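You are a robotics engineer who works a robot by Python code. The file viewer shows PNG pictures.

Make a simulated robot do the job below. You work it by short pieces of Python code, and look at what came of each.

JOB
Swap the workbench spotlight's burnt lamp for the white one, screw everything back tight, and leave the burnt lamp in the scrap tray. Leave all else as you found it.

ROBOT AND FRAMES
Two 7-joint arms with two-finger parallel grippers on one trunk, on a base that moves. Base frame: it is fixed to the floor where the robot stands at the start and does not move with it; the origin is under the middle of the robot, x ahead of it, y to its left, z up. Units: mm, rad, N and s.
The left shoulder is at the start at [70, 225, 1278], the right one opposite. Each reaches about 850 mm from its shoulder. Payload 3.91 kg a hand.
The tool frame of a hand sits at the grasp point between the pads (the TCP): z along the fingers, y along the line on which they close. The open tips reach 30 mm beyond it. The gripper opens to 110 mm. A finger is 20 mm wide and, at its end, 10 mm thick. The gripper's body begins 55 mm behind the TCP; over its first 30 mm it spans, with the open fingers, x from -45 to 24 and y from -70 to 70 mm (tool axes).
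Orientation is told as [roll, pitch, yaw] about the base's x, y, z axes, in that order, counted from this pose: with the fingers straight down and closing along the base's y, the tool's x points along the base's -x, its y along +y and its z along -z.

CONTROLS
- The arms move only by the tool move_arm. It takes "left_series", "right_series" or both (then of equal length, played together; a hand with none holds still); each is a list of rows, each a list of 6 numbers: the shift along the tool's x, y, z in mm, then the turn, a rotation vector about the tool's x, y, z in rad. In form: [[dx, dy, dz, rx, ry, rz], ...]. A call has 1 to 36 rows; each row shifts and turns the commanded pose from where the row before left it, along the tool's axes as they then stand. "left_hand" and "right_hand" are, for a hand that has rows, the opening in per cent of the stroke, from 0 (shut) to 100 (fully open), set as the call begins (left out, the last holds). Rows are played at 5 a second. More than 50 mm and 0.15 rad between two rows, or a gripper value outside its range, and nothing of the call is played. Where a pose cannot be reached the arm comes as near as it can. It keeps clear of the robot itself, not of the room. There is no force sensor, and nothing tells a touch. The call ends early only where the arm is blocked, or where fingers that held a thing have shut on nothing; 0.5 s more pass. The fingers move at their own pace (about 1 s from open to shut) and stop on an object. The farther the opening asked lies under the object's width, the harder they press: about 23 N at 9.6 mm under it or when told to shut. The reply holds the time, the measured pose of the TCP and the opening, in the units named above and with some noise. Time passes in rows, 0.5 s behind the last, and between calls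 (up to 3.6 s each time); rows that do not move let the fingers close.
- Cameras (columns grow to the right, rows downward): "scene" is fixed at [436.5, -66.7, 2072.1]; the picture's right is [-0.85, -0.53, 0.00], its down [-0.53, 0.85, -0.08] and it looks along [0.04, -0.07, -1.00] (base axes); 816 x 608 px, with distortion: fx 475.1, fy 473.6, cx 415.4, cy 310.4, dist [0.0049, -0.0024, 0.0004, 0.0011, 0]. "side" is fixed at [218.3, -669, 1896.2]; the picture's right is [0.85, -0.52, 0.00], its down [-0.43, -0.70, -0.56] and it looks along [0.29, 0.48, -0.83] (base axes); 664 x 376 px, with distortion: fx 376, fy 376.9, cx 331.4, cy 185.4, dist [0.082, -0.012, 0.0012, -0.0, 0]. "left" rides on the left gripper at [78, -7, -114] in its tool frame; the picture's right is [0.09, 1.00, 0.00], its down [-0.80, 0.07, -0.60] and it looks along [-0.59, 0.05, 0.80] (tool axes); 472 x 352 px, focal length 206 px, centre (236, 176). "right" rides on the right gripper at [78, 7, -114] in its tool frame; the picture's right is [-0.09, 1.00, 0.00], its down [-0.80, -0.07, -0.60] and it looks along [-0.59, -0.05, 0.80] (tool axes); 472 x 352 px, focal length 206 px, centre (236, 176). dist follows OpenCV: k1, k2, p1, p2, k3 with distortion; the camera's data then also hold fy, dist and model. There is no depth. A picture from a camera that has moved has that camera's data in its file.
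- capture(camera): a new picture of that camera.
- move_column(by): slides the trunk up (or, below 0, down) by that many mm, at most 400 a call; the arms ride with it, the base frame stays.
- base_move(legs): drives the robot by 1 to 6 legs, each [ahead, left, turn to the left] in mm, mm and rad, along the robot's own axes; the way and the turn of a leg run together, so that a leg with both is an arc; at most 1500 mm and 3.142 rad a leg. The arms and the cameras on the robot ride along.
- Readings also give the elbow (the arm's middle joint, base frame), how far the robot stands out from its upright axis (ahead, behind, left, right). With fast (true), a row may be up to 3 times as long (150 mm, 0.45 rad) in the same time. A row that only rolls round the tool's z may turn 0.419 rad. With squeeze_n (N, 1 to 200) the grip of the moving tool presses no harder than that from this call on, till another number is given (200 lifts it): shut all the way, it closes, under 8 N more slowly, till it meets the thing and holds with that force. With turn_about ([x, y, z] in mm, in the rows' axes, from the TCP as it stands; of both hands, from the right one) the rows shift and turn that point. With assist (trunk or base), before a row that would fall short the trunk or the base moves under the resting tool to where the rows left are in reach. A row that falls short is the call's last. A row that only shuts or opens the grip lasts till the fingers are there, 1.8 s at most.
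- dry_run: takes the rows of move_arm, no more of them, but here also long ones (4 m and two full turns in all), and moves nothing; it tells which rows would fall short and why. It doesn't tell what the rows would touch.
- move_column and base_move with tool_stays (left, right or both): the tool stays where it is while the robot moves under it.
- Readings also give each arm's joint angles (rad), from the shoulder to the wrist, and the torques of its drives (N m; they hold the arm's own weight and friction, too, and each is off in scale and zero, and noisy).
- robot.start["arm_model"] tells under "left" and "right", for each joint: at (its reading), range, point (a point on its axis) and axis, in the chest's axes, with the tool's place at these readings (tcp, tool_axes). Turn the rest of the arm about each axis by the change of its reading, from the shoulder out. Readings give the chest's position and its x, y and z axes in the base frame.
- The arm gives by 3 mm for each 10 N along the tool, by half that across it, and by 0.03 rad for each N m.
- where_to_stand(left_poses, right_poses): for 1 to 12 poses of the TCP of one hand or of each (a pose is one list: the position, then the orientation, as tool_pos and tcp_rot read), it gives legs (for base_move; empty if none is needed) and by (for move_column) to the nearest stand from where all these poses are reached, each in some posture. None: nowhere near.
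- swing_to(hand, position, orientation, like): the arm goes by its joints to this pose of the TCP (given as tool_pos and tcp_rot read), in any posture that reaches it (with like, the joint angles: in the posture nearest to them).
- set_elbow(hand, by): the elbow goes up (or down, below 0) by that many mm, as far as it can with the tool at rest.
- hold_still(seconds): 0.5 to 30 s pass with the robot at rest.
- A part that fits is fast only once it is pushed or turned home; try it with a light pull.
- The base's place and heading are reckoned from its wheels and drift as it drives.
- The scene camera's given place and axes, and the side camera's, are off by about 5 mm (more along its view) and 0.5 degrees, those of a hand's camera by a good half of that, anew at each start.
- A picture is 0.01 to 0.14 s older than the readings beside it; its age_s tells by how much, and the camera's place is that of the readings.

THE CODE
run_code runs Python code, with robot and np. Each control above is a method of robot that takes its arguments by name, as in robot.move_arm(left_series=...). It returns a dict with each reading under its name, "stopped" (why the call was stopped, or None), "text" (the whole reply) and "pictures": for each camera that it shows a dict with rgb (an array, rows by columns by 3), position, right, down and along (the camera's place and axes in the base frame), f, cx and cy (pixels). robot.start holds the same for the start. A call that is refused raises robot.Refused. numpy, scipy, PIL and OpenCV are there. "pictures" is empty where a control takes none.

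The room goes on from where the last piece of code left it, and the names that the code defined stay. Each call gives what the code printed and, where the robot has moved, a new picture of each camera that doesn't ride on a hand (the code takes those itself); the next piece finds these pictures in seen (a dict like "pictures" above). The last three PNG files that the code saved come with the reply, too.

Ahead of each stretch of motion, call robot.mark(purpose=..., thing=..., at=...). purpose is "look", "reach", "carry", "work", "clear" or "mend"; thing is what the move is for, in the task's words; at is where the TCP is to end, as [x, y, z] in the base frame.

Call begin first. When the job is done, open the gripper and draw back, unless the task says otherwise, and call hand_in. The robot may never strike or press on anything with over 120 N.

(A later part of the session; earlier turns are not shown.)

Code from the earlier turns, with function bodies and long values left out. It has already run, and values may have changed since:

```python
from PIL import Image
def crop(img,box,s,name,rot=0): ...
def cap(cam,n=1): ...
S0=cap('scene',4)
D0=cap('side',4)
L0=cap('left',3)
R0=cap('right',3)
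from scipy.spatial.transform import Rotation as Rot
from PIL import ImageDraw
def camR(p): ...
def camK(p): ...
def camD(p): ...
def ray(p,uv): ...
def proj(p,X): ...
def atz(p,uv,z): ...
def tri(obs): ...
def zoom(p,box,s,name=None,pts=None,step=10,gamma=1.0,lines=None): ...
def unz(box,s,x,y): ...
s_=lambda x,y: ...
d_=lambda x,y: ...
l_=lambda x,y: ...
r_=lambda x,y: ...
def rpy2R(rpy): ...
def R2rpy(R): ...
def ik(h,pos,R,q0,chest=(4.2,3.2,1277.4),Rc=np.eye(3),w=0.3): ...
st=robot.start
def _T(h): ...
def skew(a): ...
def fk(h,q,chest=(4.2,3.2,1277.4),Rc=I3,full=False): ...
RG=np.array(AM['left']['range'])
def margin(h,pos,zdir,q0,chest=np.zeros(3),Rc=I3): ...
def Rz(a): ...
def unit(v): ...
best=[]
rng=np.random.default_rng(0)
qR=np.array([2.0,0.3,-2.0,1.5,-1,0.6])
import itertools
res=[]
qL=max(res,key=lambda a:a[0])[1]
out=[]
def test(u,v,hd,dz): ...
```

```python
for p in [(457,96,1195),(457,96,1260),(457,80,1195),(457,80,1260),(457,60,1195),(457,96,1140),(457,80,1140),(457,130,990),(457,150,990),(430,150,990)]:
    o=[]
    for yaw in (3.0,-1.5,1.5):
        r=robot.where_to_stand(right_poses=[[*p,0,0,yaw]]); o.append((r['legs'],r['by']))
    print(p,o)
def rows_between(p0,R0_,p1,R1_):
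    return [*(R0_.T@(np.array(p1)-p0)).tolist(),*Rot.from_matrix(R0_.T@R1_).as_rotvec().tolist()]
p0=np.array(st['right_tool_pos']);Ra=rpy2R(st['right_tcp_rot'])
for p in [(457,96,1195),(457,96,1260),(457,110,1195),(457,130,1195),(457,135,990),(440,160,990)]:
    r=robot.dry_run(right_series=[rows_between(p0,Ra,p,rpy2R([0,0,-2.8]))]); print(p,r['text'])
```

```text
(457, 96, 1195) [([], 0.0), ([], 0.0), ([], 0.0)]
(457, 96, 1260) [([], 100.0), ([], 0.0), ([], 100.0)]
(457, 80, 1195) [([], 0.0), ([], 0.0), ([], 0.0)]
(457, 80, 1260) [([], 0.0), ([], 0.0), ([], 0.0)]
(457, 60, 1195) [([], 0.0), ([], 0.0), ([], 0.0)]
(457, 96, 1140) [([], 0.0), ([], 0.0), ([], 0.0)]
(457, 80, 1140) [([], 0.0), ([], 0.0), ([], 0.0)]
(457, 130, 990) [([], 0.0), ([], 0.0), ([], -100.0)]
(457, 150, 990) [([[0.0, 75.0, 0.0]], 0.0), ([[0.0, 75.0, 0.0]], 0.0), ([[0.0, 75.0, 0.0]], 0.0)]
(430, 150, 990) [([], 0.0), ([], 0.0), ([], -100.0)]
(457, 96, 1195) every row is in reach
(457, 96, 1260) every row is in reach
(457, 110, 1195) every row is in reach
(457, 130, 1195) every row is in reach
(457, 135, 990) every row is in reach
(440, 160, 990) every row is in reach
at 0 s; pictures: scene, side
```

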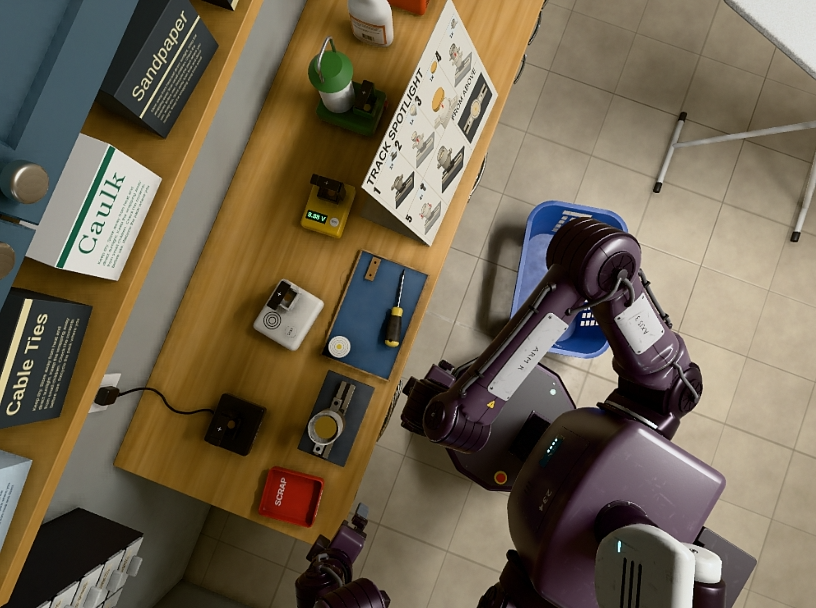

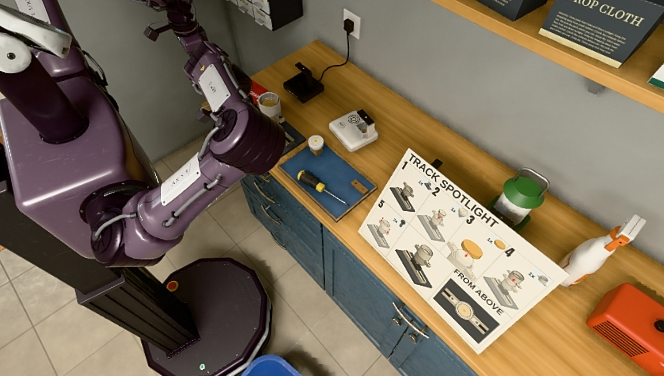

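```python
LOG=[]
def keep(r):
    global st
    st={k:v for k,v in r.items() if k!='pictures'}; LOG.append(st); return r
def pose(h): return np.array(st[h+'_tool_pos'],float),rpy2R(st[h+'_tcp_rot'])
def show(hs=('left','right')):
    print('t',st['clock'],'stopped',st['stopped'],'chest',st['chest position'])
    for h in hs: print(h,st[h+'_tool_pos'],st[h+'_tcp_rot'],'gap',st[h+'_finger_gap'],'q',st[h+'_joint angles'],'tq',st[h+'_joint torques'])
th=0.197; dxy=Rz(-0.003)[:2,:2]@((Rz(.2)@np.array([75,110,0]))[:2]-[0.1,1.5])
V=np.array([[np.sin(th)/th,-(1-np.cos(th))/th],[(1-np.cos(th))/th,np.sin(th)/th]]); leg=np.linalg.solve(V,dxy); print(leg)
robot.mark(purpose='reach',thing='workbench spotlight',at=[419,200,1141])
r=keep(robot.base_move(legs=[[float(leg[0]),float(leg[1]),th]])); print(r['text']); print(r['pictures'].keys())
PIC={'S0':S0,'D0':D0,'L0':L0,'R0':R0}
for k,c in zip(PIC,('scene','side','left','right')): PIC[k]['cam']=c; PIC[k]['st']={a:b for a,b in robot.start.items() if a!='pictures'}
def snap(name,cam=None,n=4):
    cam=cam or {'S':'scene','D':'side','L':'left','R':'right'}[name[0]]
    p=cap(cam,n); p['cam']=cam; p['st']=st; PIC[name]=p; return p
FULL=(0,0,472,230)
zoom(snap('L1'),FULL,3,'a.png',step=20); zoom(snap('R1'),FULL,3,'b.png',step=20); snap('S1'); snap('D1')
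```

```text
[ 63.67  115.547]
clock: 1.9
left_tool_pos: [349.2, 496.6, 1183.9]
left_tcp_rot: [-0.003, 0.002, 0.2]
left_finger_gap: 110.1
left_joint angles: [-0.077, 2.243, 0.415, 2.203, -1.346, 0.7, 2.459]
left_joint torques: [8.14, 8.59, 5.79, -5.12, 0.08, 0.1, 0.04]
left_elbow: [63.5, 588.6, 1467.4]
right_tool_pos: [420.3, 202.8, 1141.3]
right_tcp_rot: [-0.005, 0.001, 0.196]
right_finger_gap: 110.1
right_joint angles: [2.244, 0.248, -1.815, 1.944, -1.257, 0.579, -3.004]
right_joint torques: [15.06, 3.3, 6.46, -3.98, 0.0, 0.11, -0.05]
right_elbow: [407.7, -92.6, 1458.3]
trunk travel left (down, up): [-773.0, 167.0]
robot x, y, heading: [53.2, 123.7, 0.2]
stands out: [422.0, 265.0, 539.0, 339.0]
chest position: [56.8, 126.2, 1278.2]
chest axes: [[0.9806, 0.1962, -0.0035], [-0.1962, 0.9806, -0.0025], [0.0029, 0.0031, 1.0]]
dict_keys([])
at 2 s; pictures: scene, side, a.png, b.png
```

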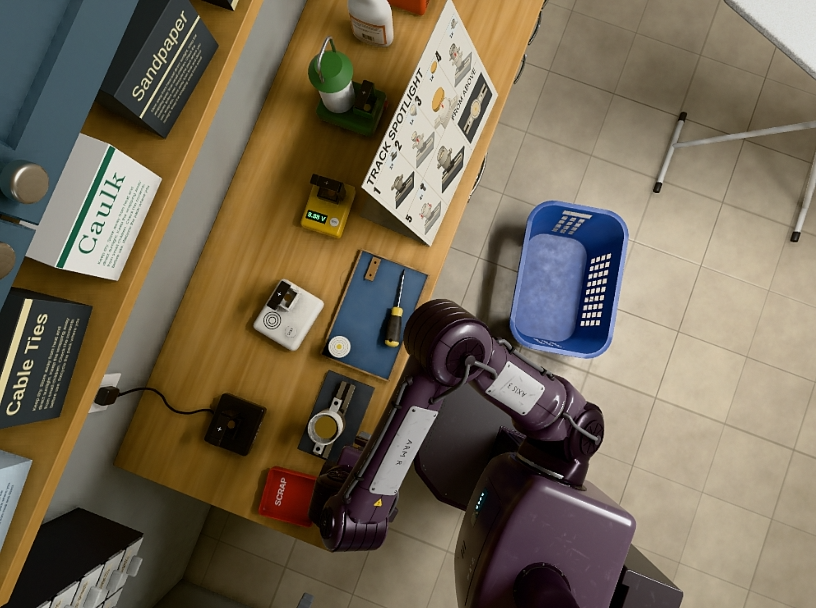

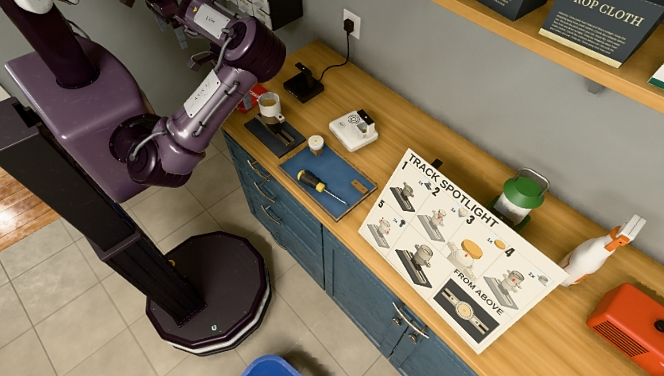

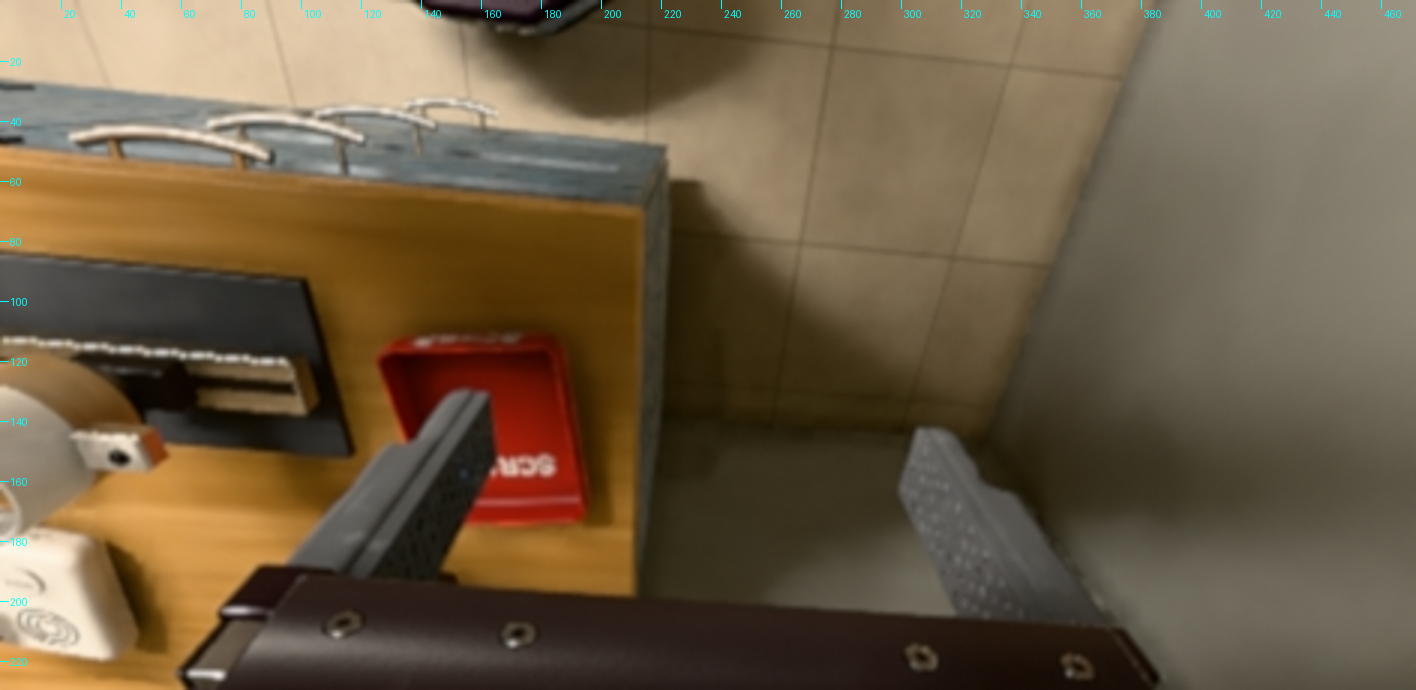

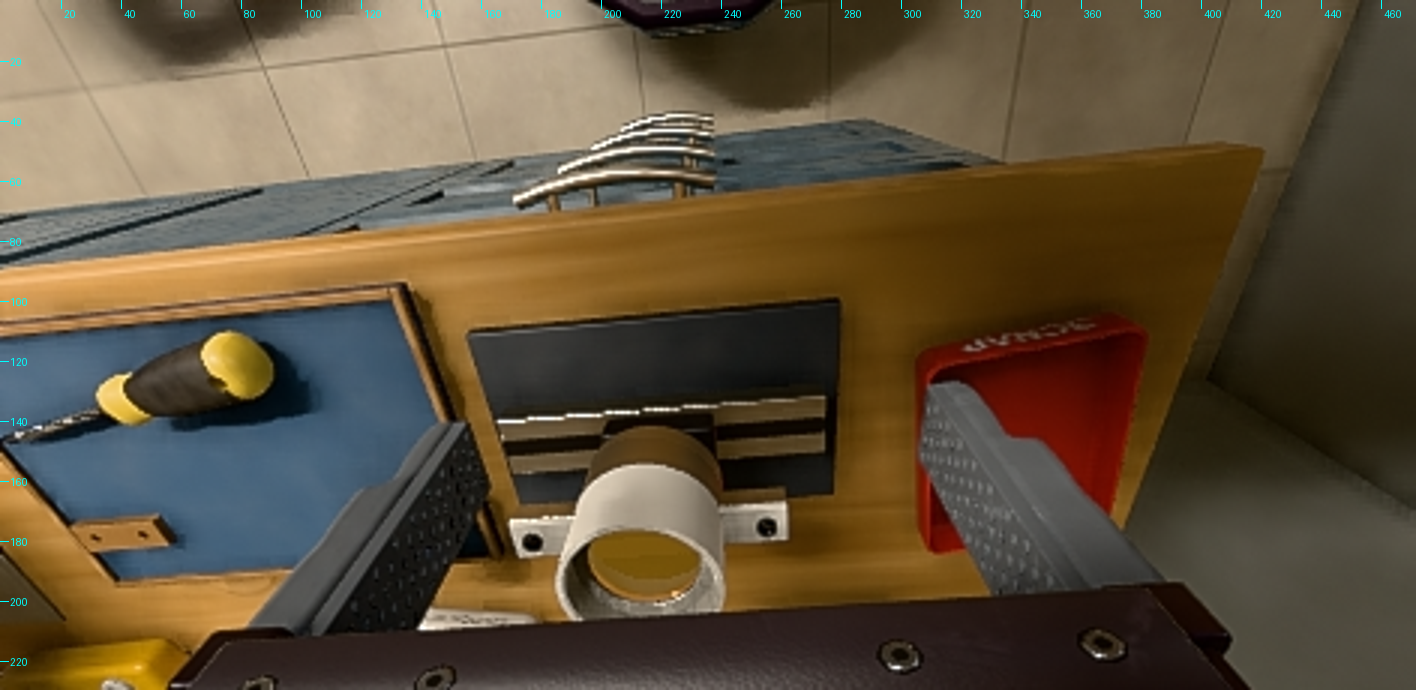

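```python
for k in ('R0','R1','L0','L1'):
    p=PIC[k]; h=p['cam']; tp=np.array(p['st'][h+'_tool_pos']); R=rpy2R(p['st'][h+'_tcp_rot'])
    print(k,R.T@(p['position']-tp),(camR(p)@R).round(4).tolist())
zoom(PIC['R1'],(145,90,335,215),8,'a.png')
zoom(PIC['R1'],(0,85,175,205),8,'b.png')
zoom(PIC['D1'],(225,75,390,230),8,'c.png',gamma=0.8)
```

```text
R0 [  78.827    7.373 -113.458] [[-0.0887, 0.9961, -0.0012], [-0.8, -0.072, -0.5957], [-0.5934, -0.0519, 0.8032]]
R1 [  78.414    6.615 -114.356] [[-0.0896, 0.996, -0.0019], [-0.8016, -0.0732, -0.5934], [-0.5911, -0.0517, 0.8049]]
L0 [  78.033   -5.636 -113.539] [[0.0874, 0.9962, 0.0004], [-0.8001, 0.0705, -0.5957], [-0.5934, 0.0517, 0.8032]]
L1 [  77.594   -7.005 -114.125] [[0.086, 0.9963, 0.0008], [-0.8007, 0.0696, -0.595], [-0.5929, 0.0505, 0.8037]]
at 2 s; pictures: a.png, b.png, c.png
```

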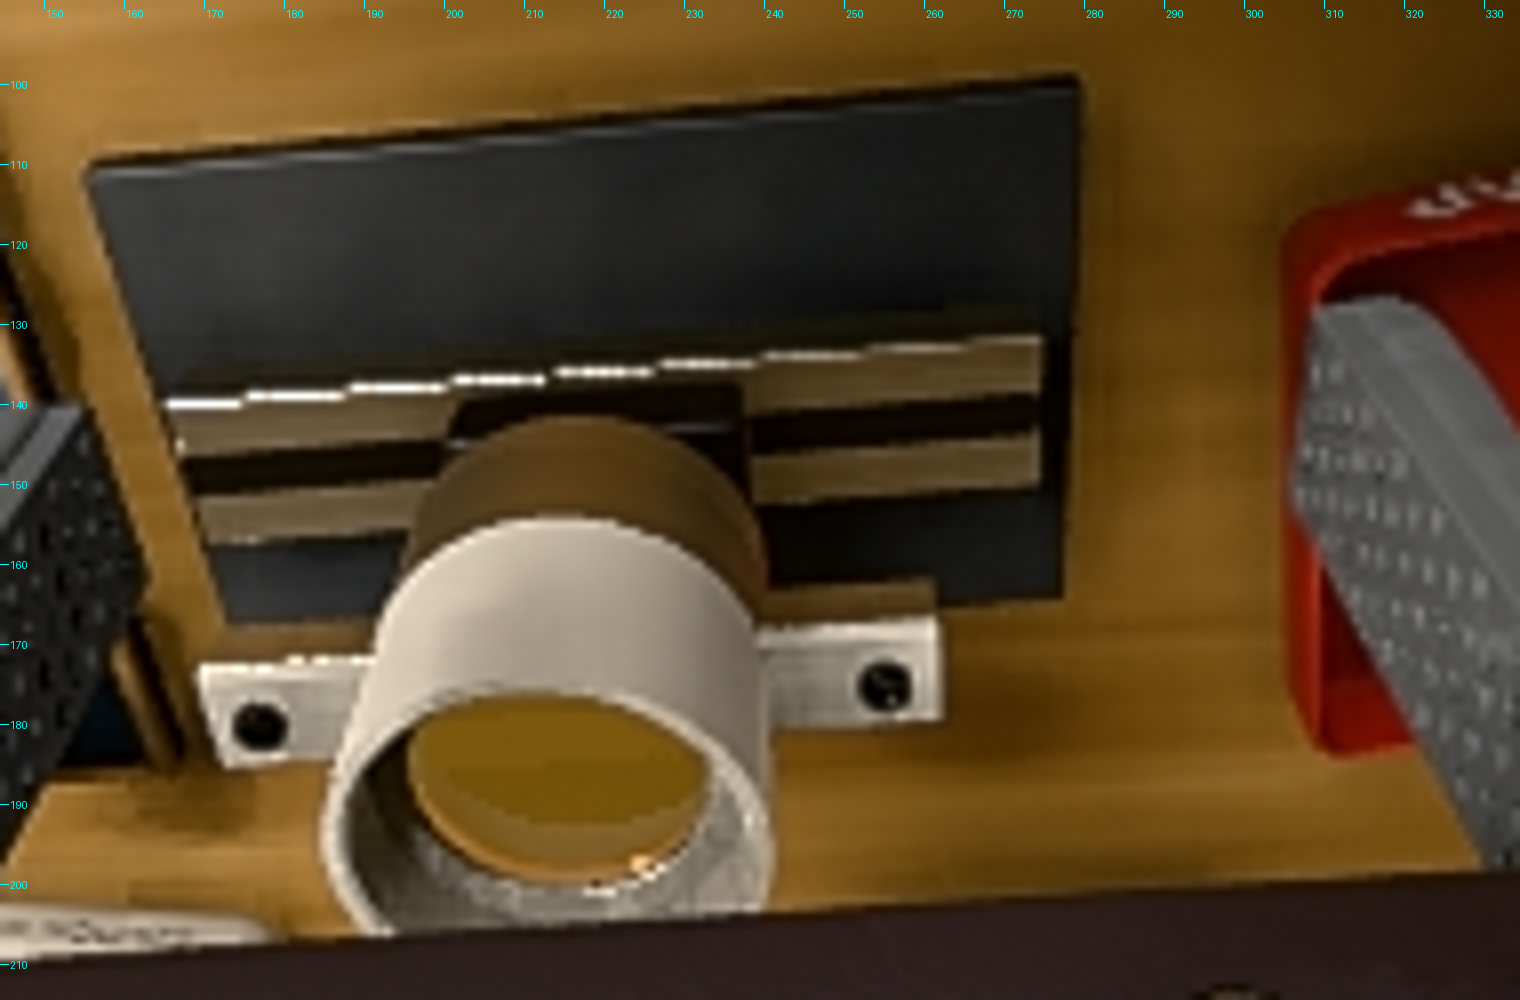

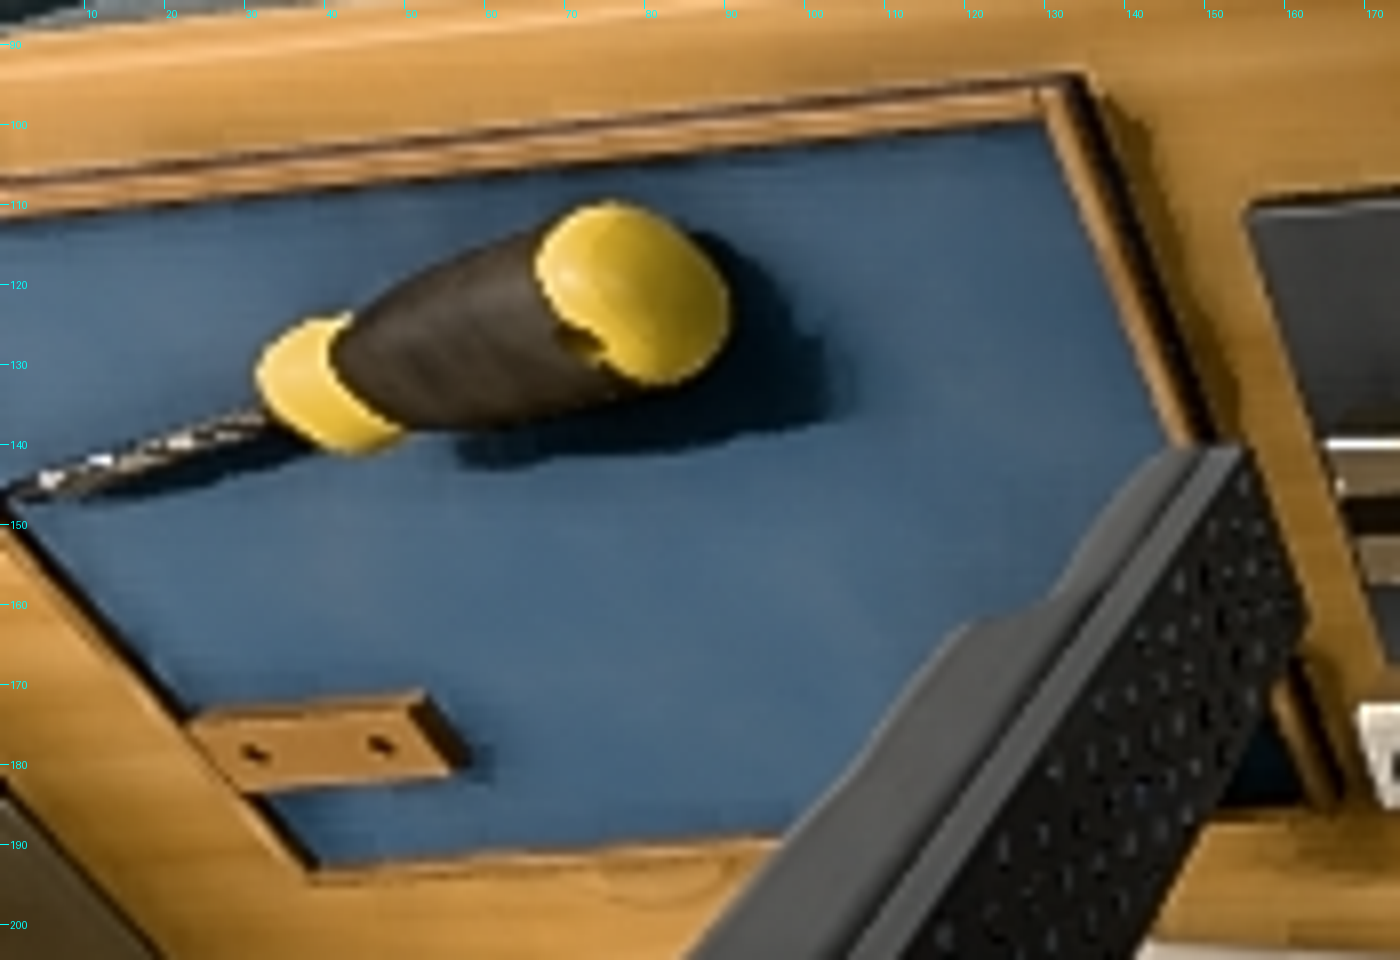

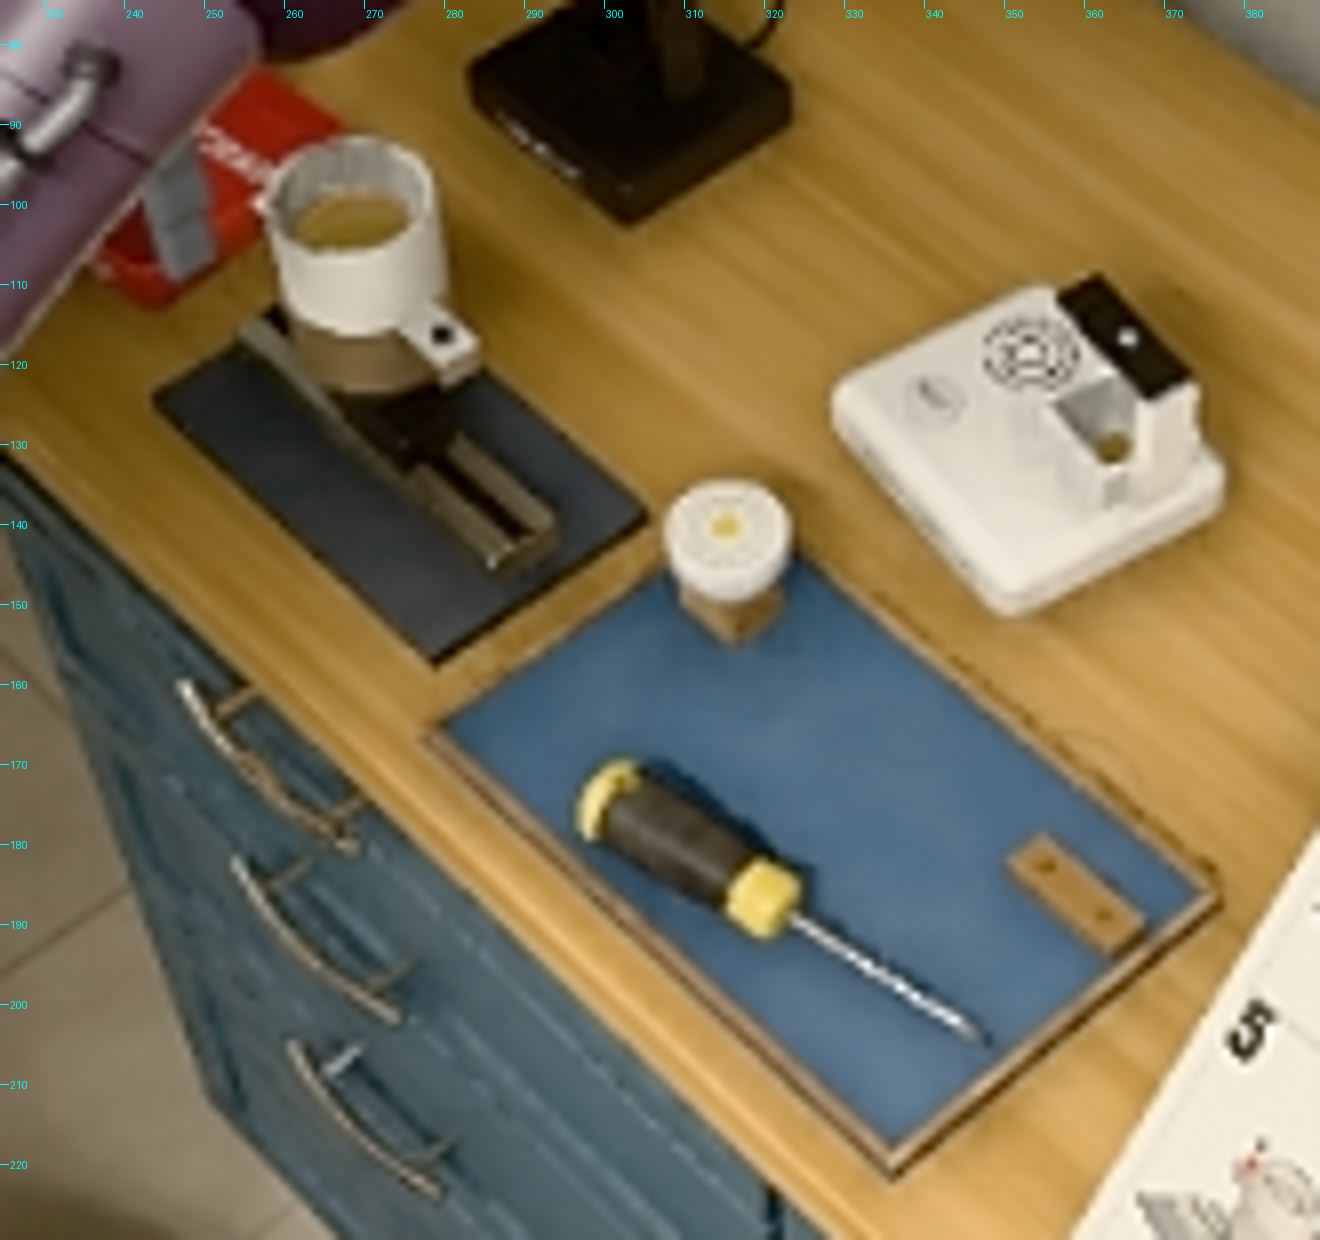

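```python
def mountR(h):
    s=1 if h=='right' else -1; a=np.radians(5)*s; t=np.radians(36.5)
    al=np.array([-np.sin(t)*np.cos(a),-np.sin(t)*np.sin(a),np.cos(t)]); ri=np.array([-np.sin(a),np.cos(a),0]); return np.array([ri,np.cross(al,ri),al])
MP={'right':np.array([78.2,6.84,-113.9]),'left':np.array([78.2,-6.84,-113.9])}; MR={h:mountR(h) for h in MP}
def tcp_of(p):
    h=p['cam']; R=camR(p).T@MR[h]; return np.array(p['position'])-R@MP[h],R
def now(h):
    p=dict(robot.capture(camera=h)['pictures'][h]); p['cam']=h; return tcp_of(p)
CMD={h:now(h) for h in MP}
from scipy.spatial.transform import Slerp
def path(start,wps,vmax=40,wmax=0.13,n=None,smooth=True,ease=True):
    """poses along waypoints, rounded corners, eased ends"""
    Ps=[np.array(start[0],float)]+[np.array(w[0],float) for w in wps]; Rs=[start[1]]+[w[1] for w in wps]
    c=[0]
    for i in range(1,len(Ps)): c.append(c[-1]+max(np.linalg.norm(Ps[i]-Ps[i-1])/vmax,Rot.from_matrix(Rs[i-1].T@Rs[i]).magnitude()/wmax,1e-4))
    c=np.array(c); sl=Slerp(c,Rot.from_matrix(Rs)); Ps=np.array(Ps)
    if n is None: n=int(np.ceil(c[-1]))+(2 if ease and c[-1]>1.5 else 0)
    w=np.ones(n)
    if ease and n>=4: w[0]=w[-1]=.35; w[1]=w[-2]=.75
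    s=np.minimum(np.cumsum(w)/w.sum()*c[-1],c[-1]); out=[]
    for si in s:
        r_=min(0.6,si,c[-1]-si) if smooth else 0; ss=si+np.linspace(-r_,r_,5)
        out.append((np.array([np.interp(ss,c,Ps[:,k]).mean() for k in range(3)]),sl(si).as_matrix()))
    return out
def torows(start,poses):
    rows=[];p,R=start
    for q,Q in poses: rows.append(rows_between(p,R,q,Q)); p,R=q,Q
    return rows
def go(left=None,right=None,lg=None,rg=None,vmax=40,wmax=0.13,dry=False,pad=0,quiet=False,ease=True,**kw):
    W={h:w for h,w in (('left',left),('right',right)) if w is not None}
    n=max(len(path(CMD[h],w,vmax,wmax,ease=ease)) for h,w in W.items())
    a={h+'_series':torows(CMD[h],path(CMD[h],w,vmax,wmax,n=n,ease=ease))+[[0]*6]*pad for h,w in W.items()}
    if dry:
        r=robot.dry_run(**a); print(n,'rows:',r['text']); return 'every row is in reach' in r['text']
    if lg is not None: a['left_hand']=float(lg/1.1)
    if rg is not None: a['right_hand']=float(rg/1.1)
    r=keep(robot.move_arm(**a,**kw))
    for h,w in W.items(): CMD[h]=(np.array(w[-1][0],float),w[-1][1])
    if r['stopped']: print('STOPPED',r['text'])
    if not quiet: rep(list(W))
    return r
def rep(hs=('left','right')):
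    show(hs)
    for h in hs:
        p,R=now(h); print('  ',h,'cam-derived',p.round(2),R2rpy(R).round(4),'err',(p-CMD[h][0]).round(2),(1000*Rot.from_matrix(R@CMD[h][1].T).as_rotvec()).round(1),'mrad')
def down(yaw): return rpy2R([0,0,yaw])
def mark(purpose,thing,at): robot.mark(purpose=purpose,thing=thing,at=[round(float(a),1) for a in at])
w=[([462,65,1128],down(-0.62))]
if go(right=w,dry=True):
    mark('reach','screwdriver',[505,-95,950]); r=go(right=w); print(r['text'],r['pictures'].keys())
    zoom(snap('R2'),FULL,3,'a.png',step=20); snap('S2'); snap('D2')
```

```text
9 rows: every row is in reach
t 4.1 stopped None chest [55.6, 124.6, 1276.6]
right [461.8, 62.1, 1125.8] [0.0, 0.002, -0.621] gap 110.1 q [2.407, 0.641, -2.105, 2.161, -1.216, 0.543, -2.457] tq [13.16, -1.09, 6.11, -3.92, 0.15, 0.32, 0.02]
   right cam-derived [ 462.     62.19 1126.97] [-0.001  0.001 -0.62 ] err [ 0.   -2.81 -1.03] [-0.2  0.7  0.2] mrad
clock: 4.1
left_tool_pos: [348.5, 494.3, 1184.7]
left_tcp_rot: [-0.002, 0.002, 0.198]
left_finger_gap: 110.1
left_joint angles: [-0.077, 2.241, 0.412, 2.201, -1.347, 0.698, 2.454]
left_joint torques: [7.44, 8.12, 5.74, -5.53, 0.07, -0.09, 0.05]
left_elbow: [63.5, 588.6, 1467.4]
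right_tool_pos: [461.8, 62.1, 1125.8]
right_tcp_rot: [0.0, 0.002, -0.621]
right_finger_gap: 110.1
right_joint angles: [2.407, 0.641, -2.105, 2.161, -1.216, 0.543, -2.457]
right_joint torques: [13.16, -1.09, 6.11, -3.92, 0.15, 0.32, 0.02]
right_elbow: [368.5, -213.0, 1458.5]
right joints allow a turn about the tool's z of: [5.411, -0.524]
trunk travel left (down, up): [-773.0, 167.0]
robot x, y, heading: [53.1, 123.5, 0.2]
stands out: [449.0, 265.0, 537.0, 466.0]
chest position: [55.6, 124.6, 1276.6]
chest axes: [[0.9806, 0.196, -0.0027], [-0.196, 0.9806, -0.0005], [0.0026, 0.0011, 1.0]] dict_keys([])
at 4 s; pictures: scene, side, a.png
```

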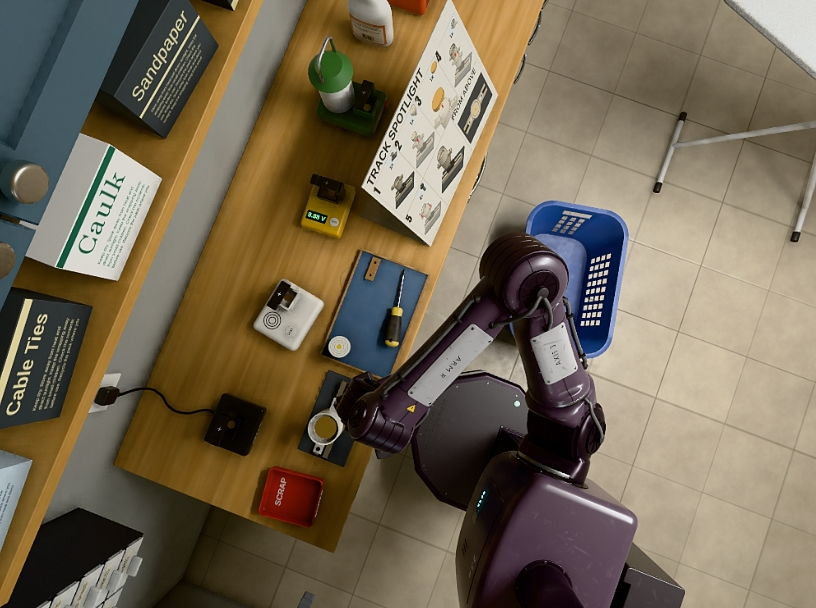

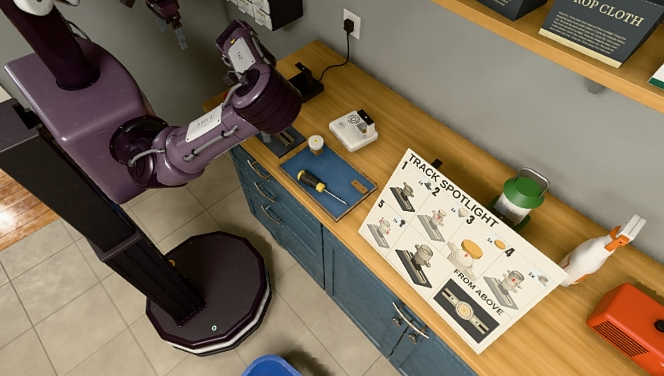

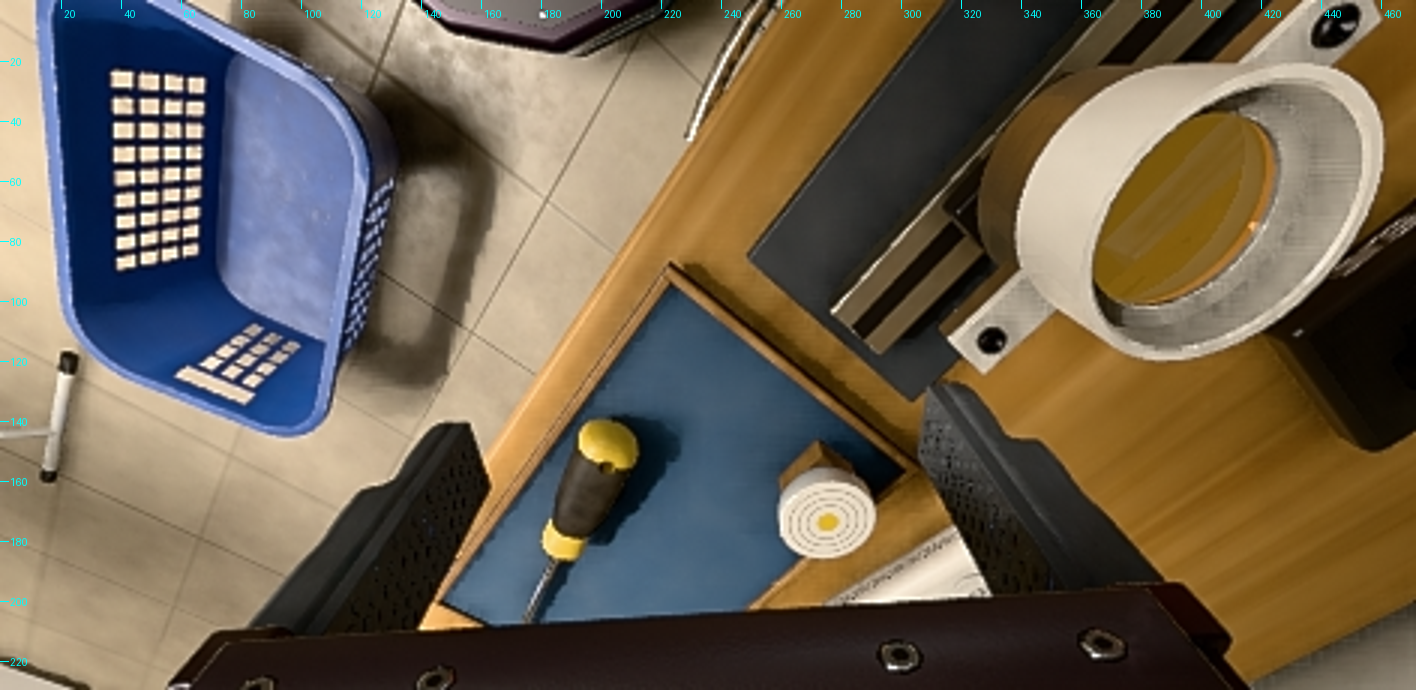

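```python
CMD={h:now(h) for h in MP}
snap('L2')
zoom(PIC['R2'],(240,0,472,140),7,'a.png')
zoom(PIC['R2'],(130,80,330,215),8,'b.png')
def sheet(items,name,r=9,s=16,cols=5,gamma=0.8):
    W=2*r*s; im=Image.new('RGB',(W*cols,W*((len(items)+cols-1)//cols)))
    for i,(lab,k,uv) in enumerate(items):
        u,v=int(round(uv[0])),int(round(uv[1])); t=zoom(PIC[k],(u-r,v-r,u+r,v+r),s,pts=[uv],step=4,gamma=gamma)
        ImageDraw.Draw(t).text((60,W-14),f'{lab} {k} {uv[0]:.1f},{uv[1]:.1f}',fill=(0,255,0)); im.paste(t,(W*(i%cols),W*(i//cols)))
    im.save(name)
OBS={}
def ob(k,box,s,**pts):
    for n,xy in pts.items(): OBS[(n,k)]=np.array(unz(box,s,*xy))
ob('S0',(290,360),12,A=(552,517),B=(336,1068),p1=(1021,341),p2=(648,1284),p3=(85,1060),p4=(463,116),r1=(790,318),r4=(629,249),r2=(449,1186))
ob('S0',(320,240),9,W=(172,961),h1=(453,316),h2=(497,202),m1=(610,1257),m2=(972,320),m3=(381,99))
ob('D1',(225,75),8,A=(442,334),p1=(433,659),p2=(151,398),p4=(649,512),W=(726,526),h1=(1046,864),h2=(1104,914),r1=(493,564),r4=(555,522),m1=(438,733),m2=(893,1152),m3=(1204,886))
ob('R1',(145,90),8,A=(260,726),B=(884,686),p1=(86,177),p2=(1082,89),p3=(1063,598),p4=(224,622),r1=(165,401),r2=(1041,337),r3=(1040,485),r4=(209,545))
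ob('R1',(0,85),8,h1=(381,745),h2=(255,753),m3=(318,871))
ob('L0',(0,0),3,B=(559,548),p1=(346,395),p2=(641,364),p3=(667,512),h1=(90,559),h2=(48,563))
ob('R0',(0,0),3,B=(1239,565),p1=(845,421),p2=(1219,331),p4=(872,570))
ob('L1',(0,0),3,B=(120,457),p2=(303,282),p3=(350,456))
ob('R2',(0,0),3,A=(992,340),B=(1335,24),p1=(751,257),W=(827,522),r1=(832,312),r4=(879,353))
sheet([(n,k,uv) for (n,k),uv in OBS.items() if k in('L0','R0','L1','R2')],'c.png')
```

```text
at 4 s; pictures: a.png, b.png, c.png
```

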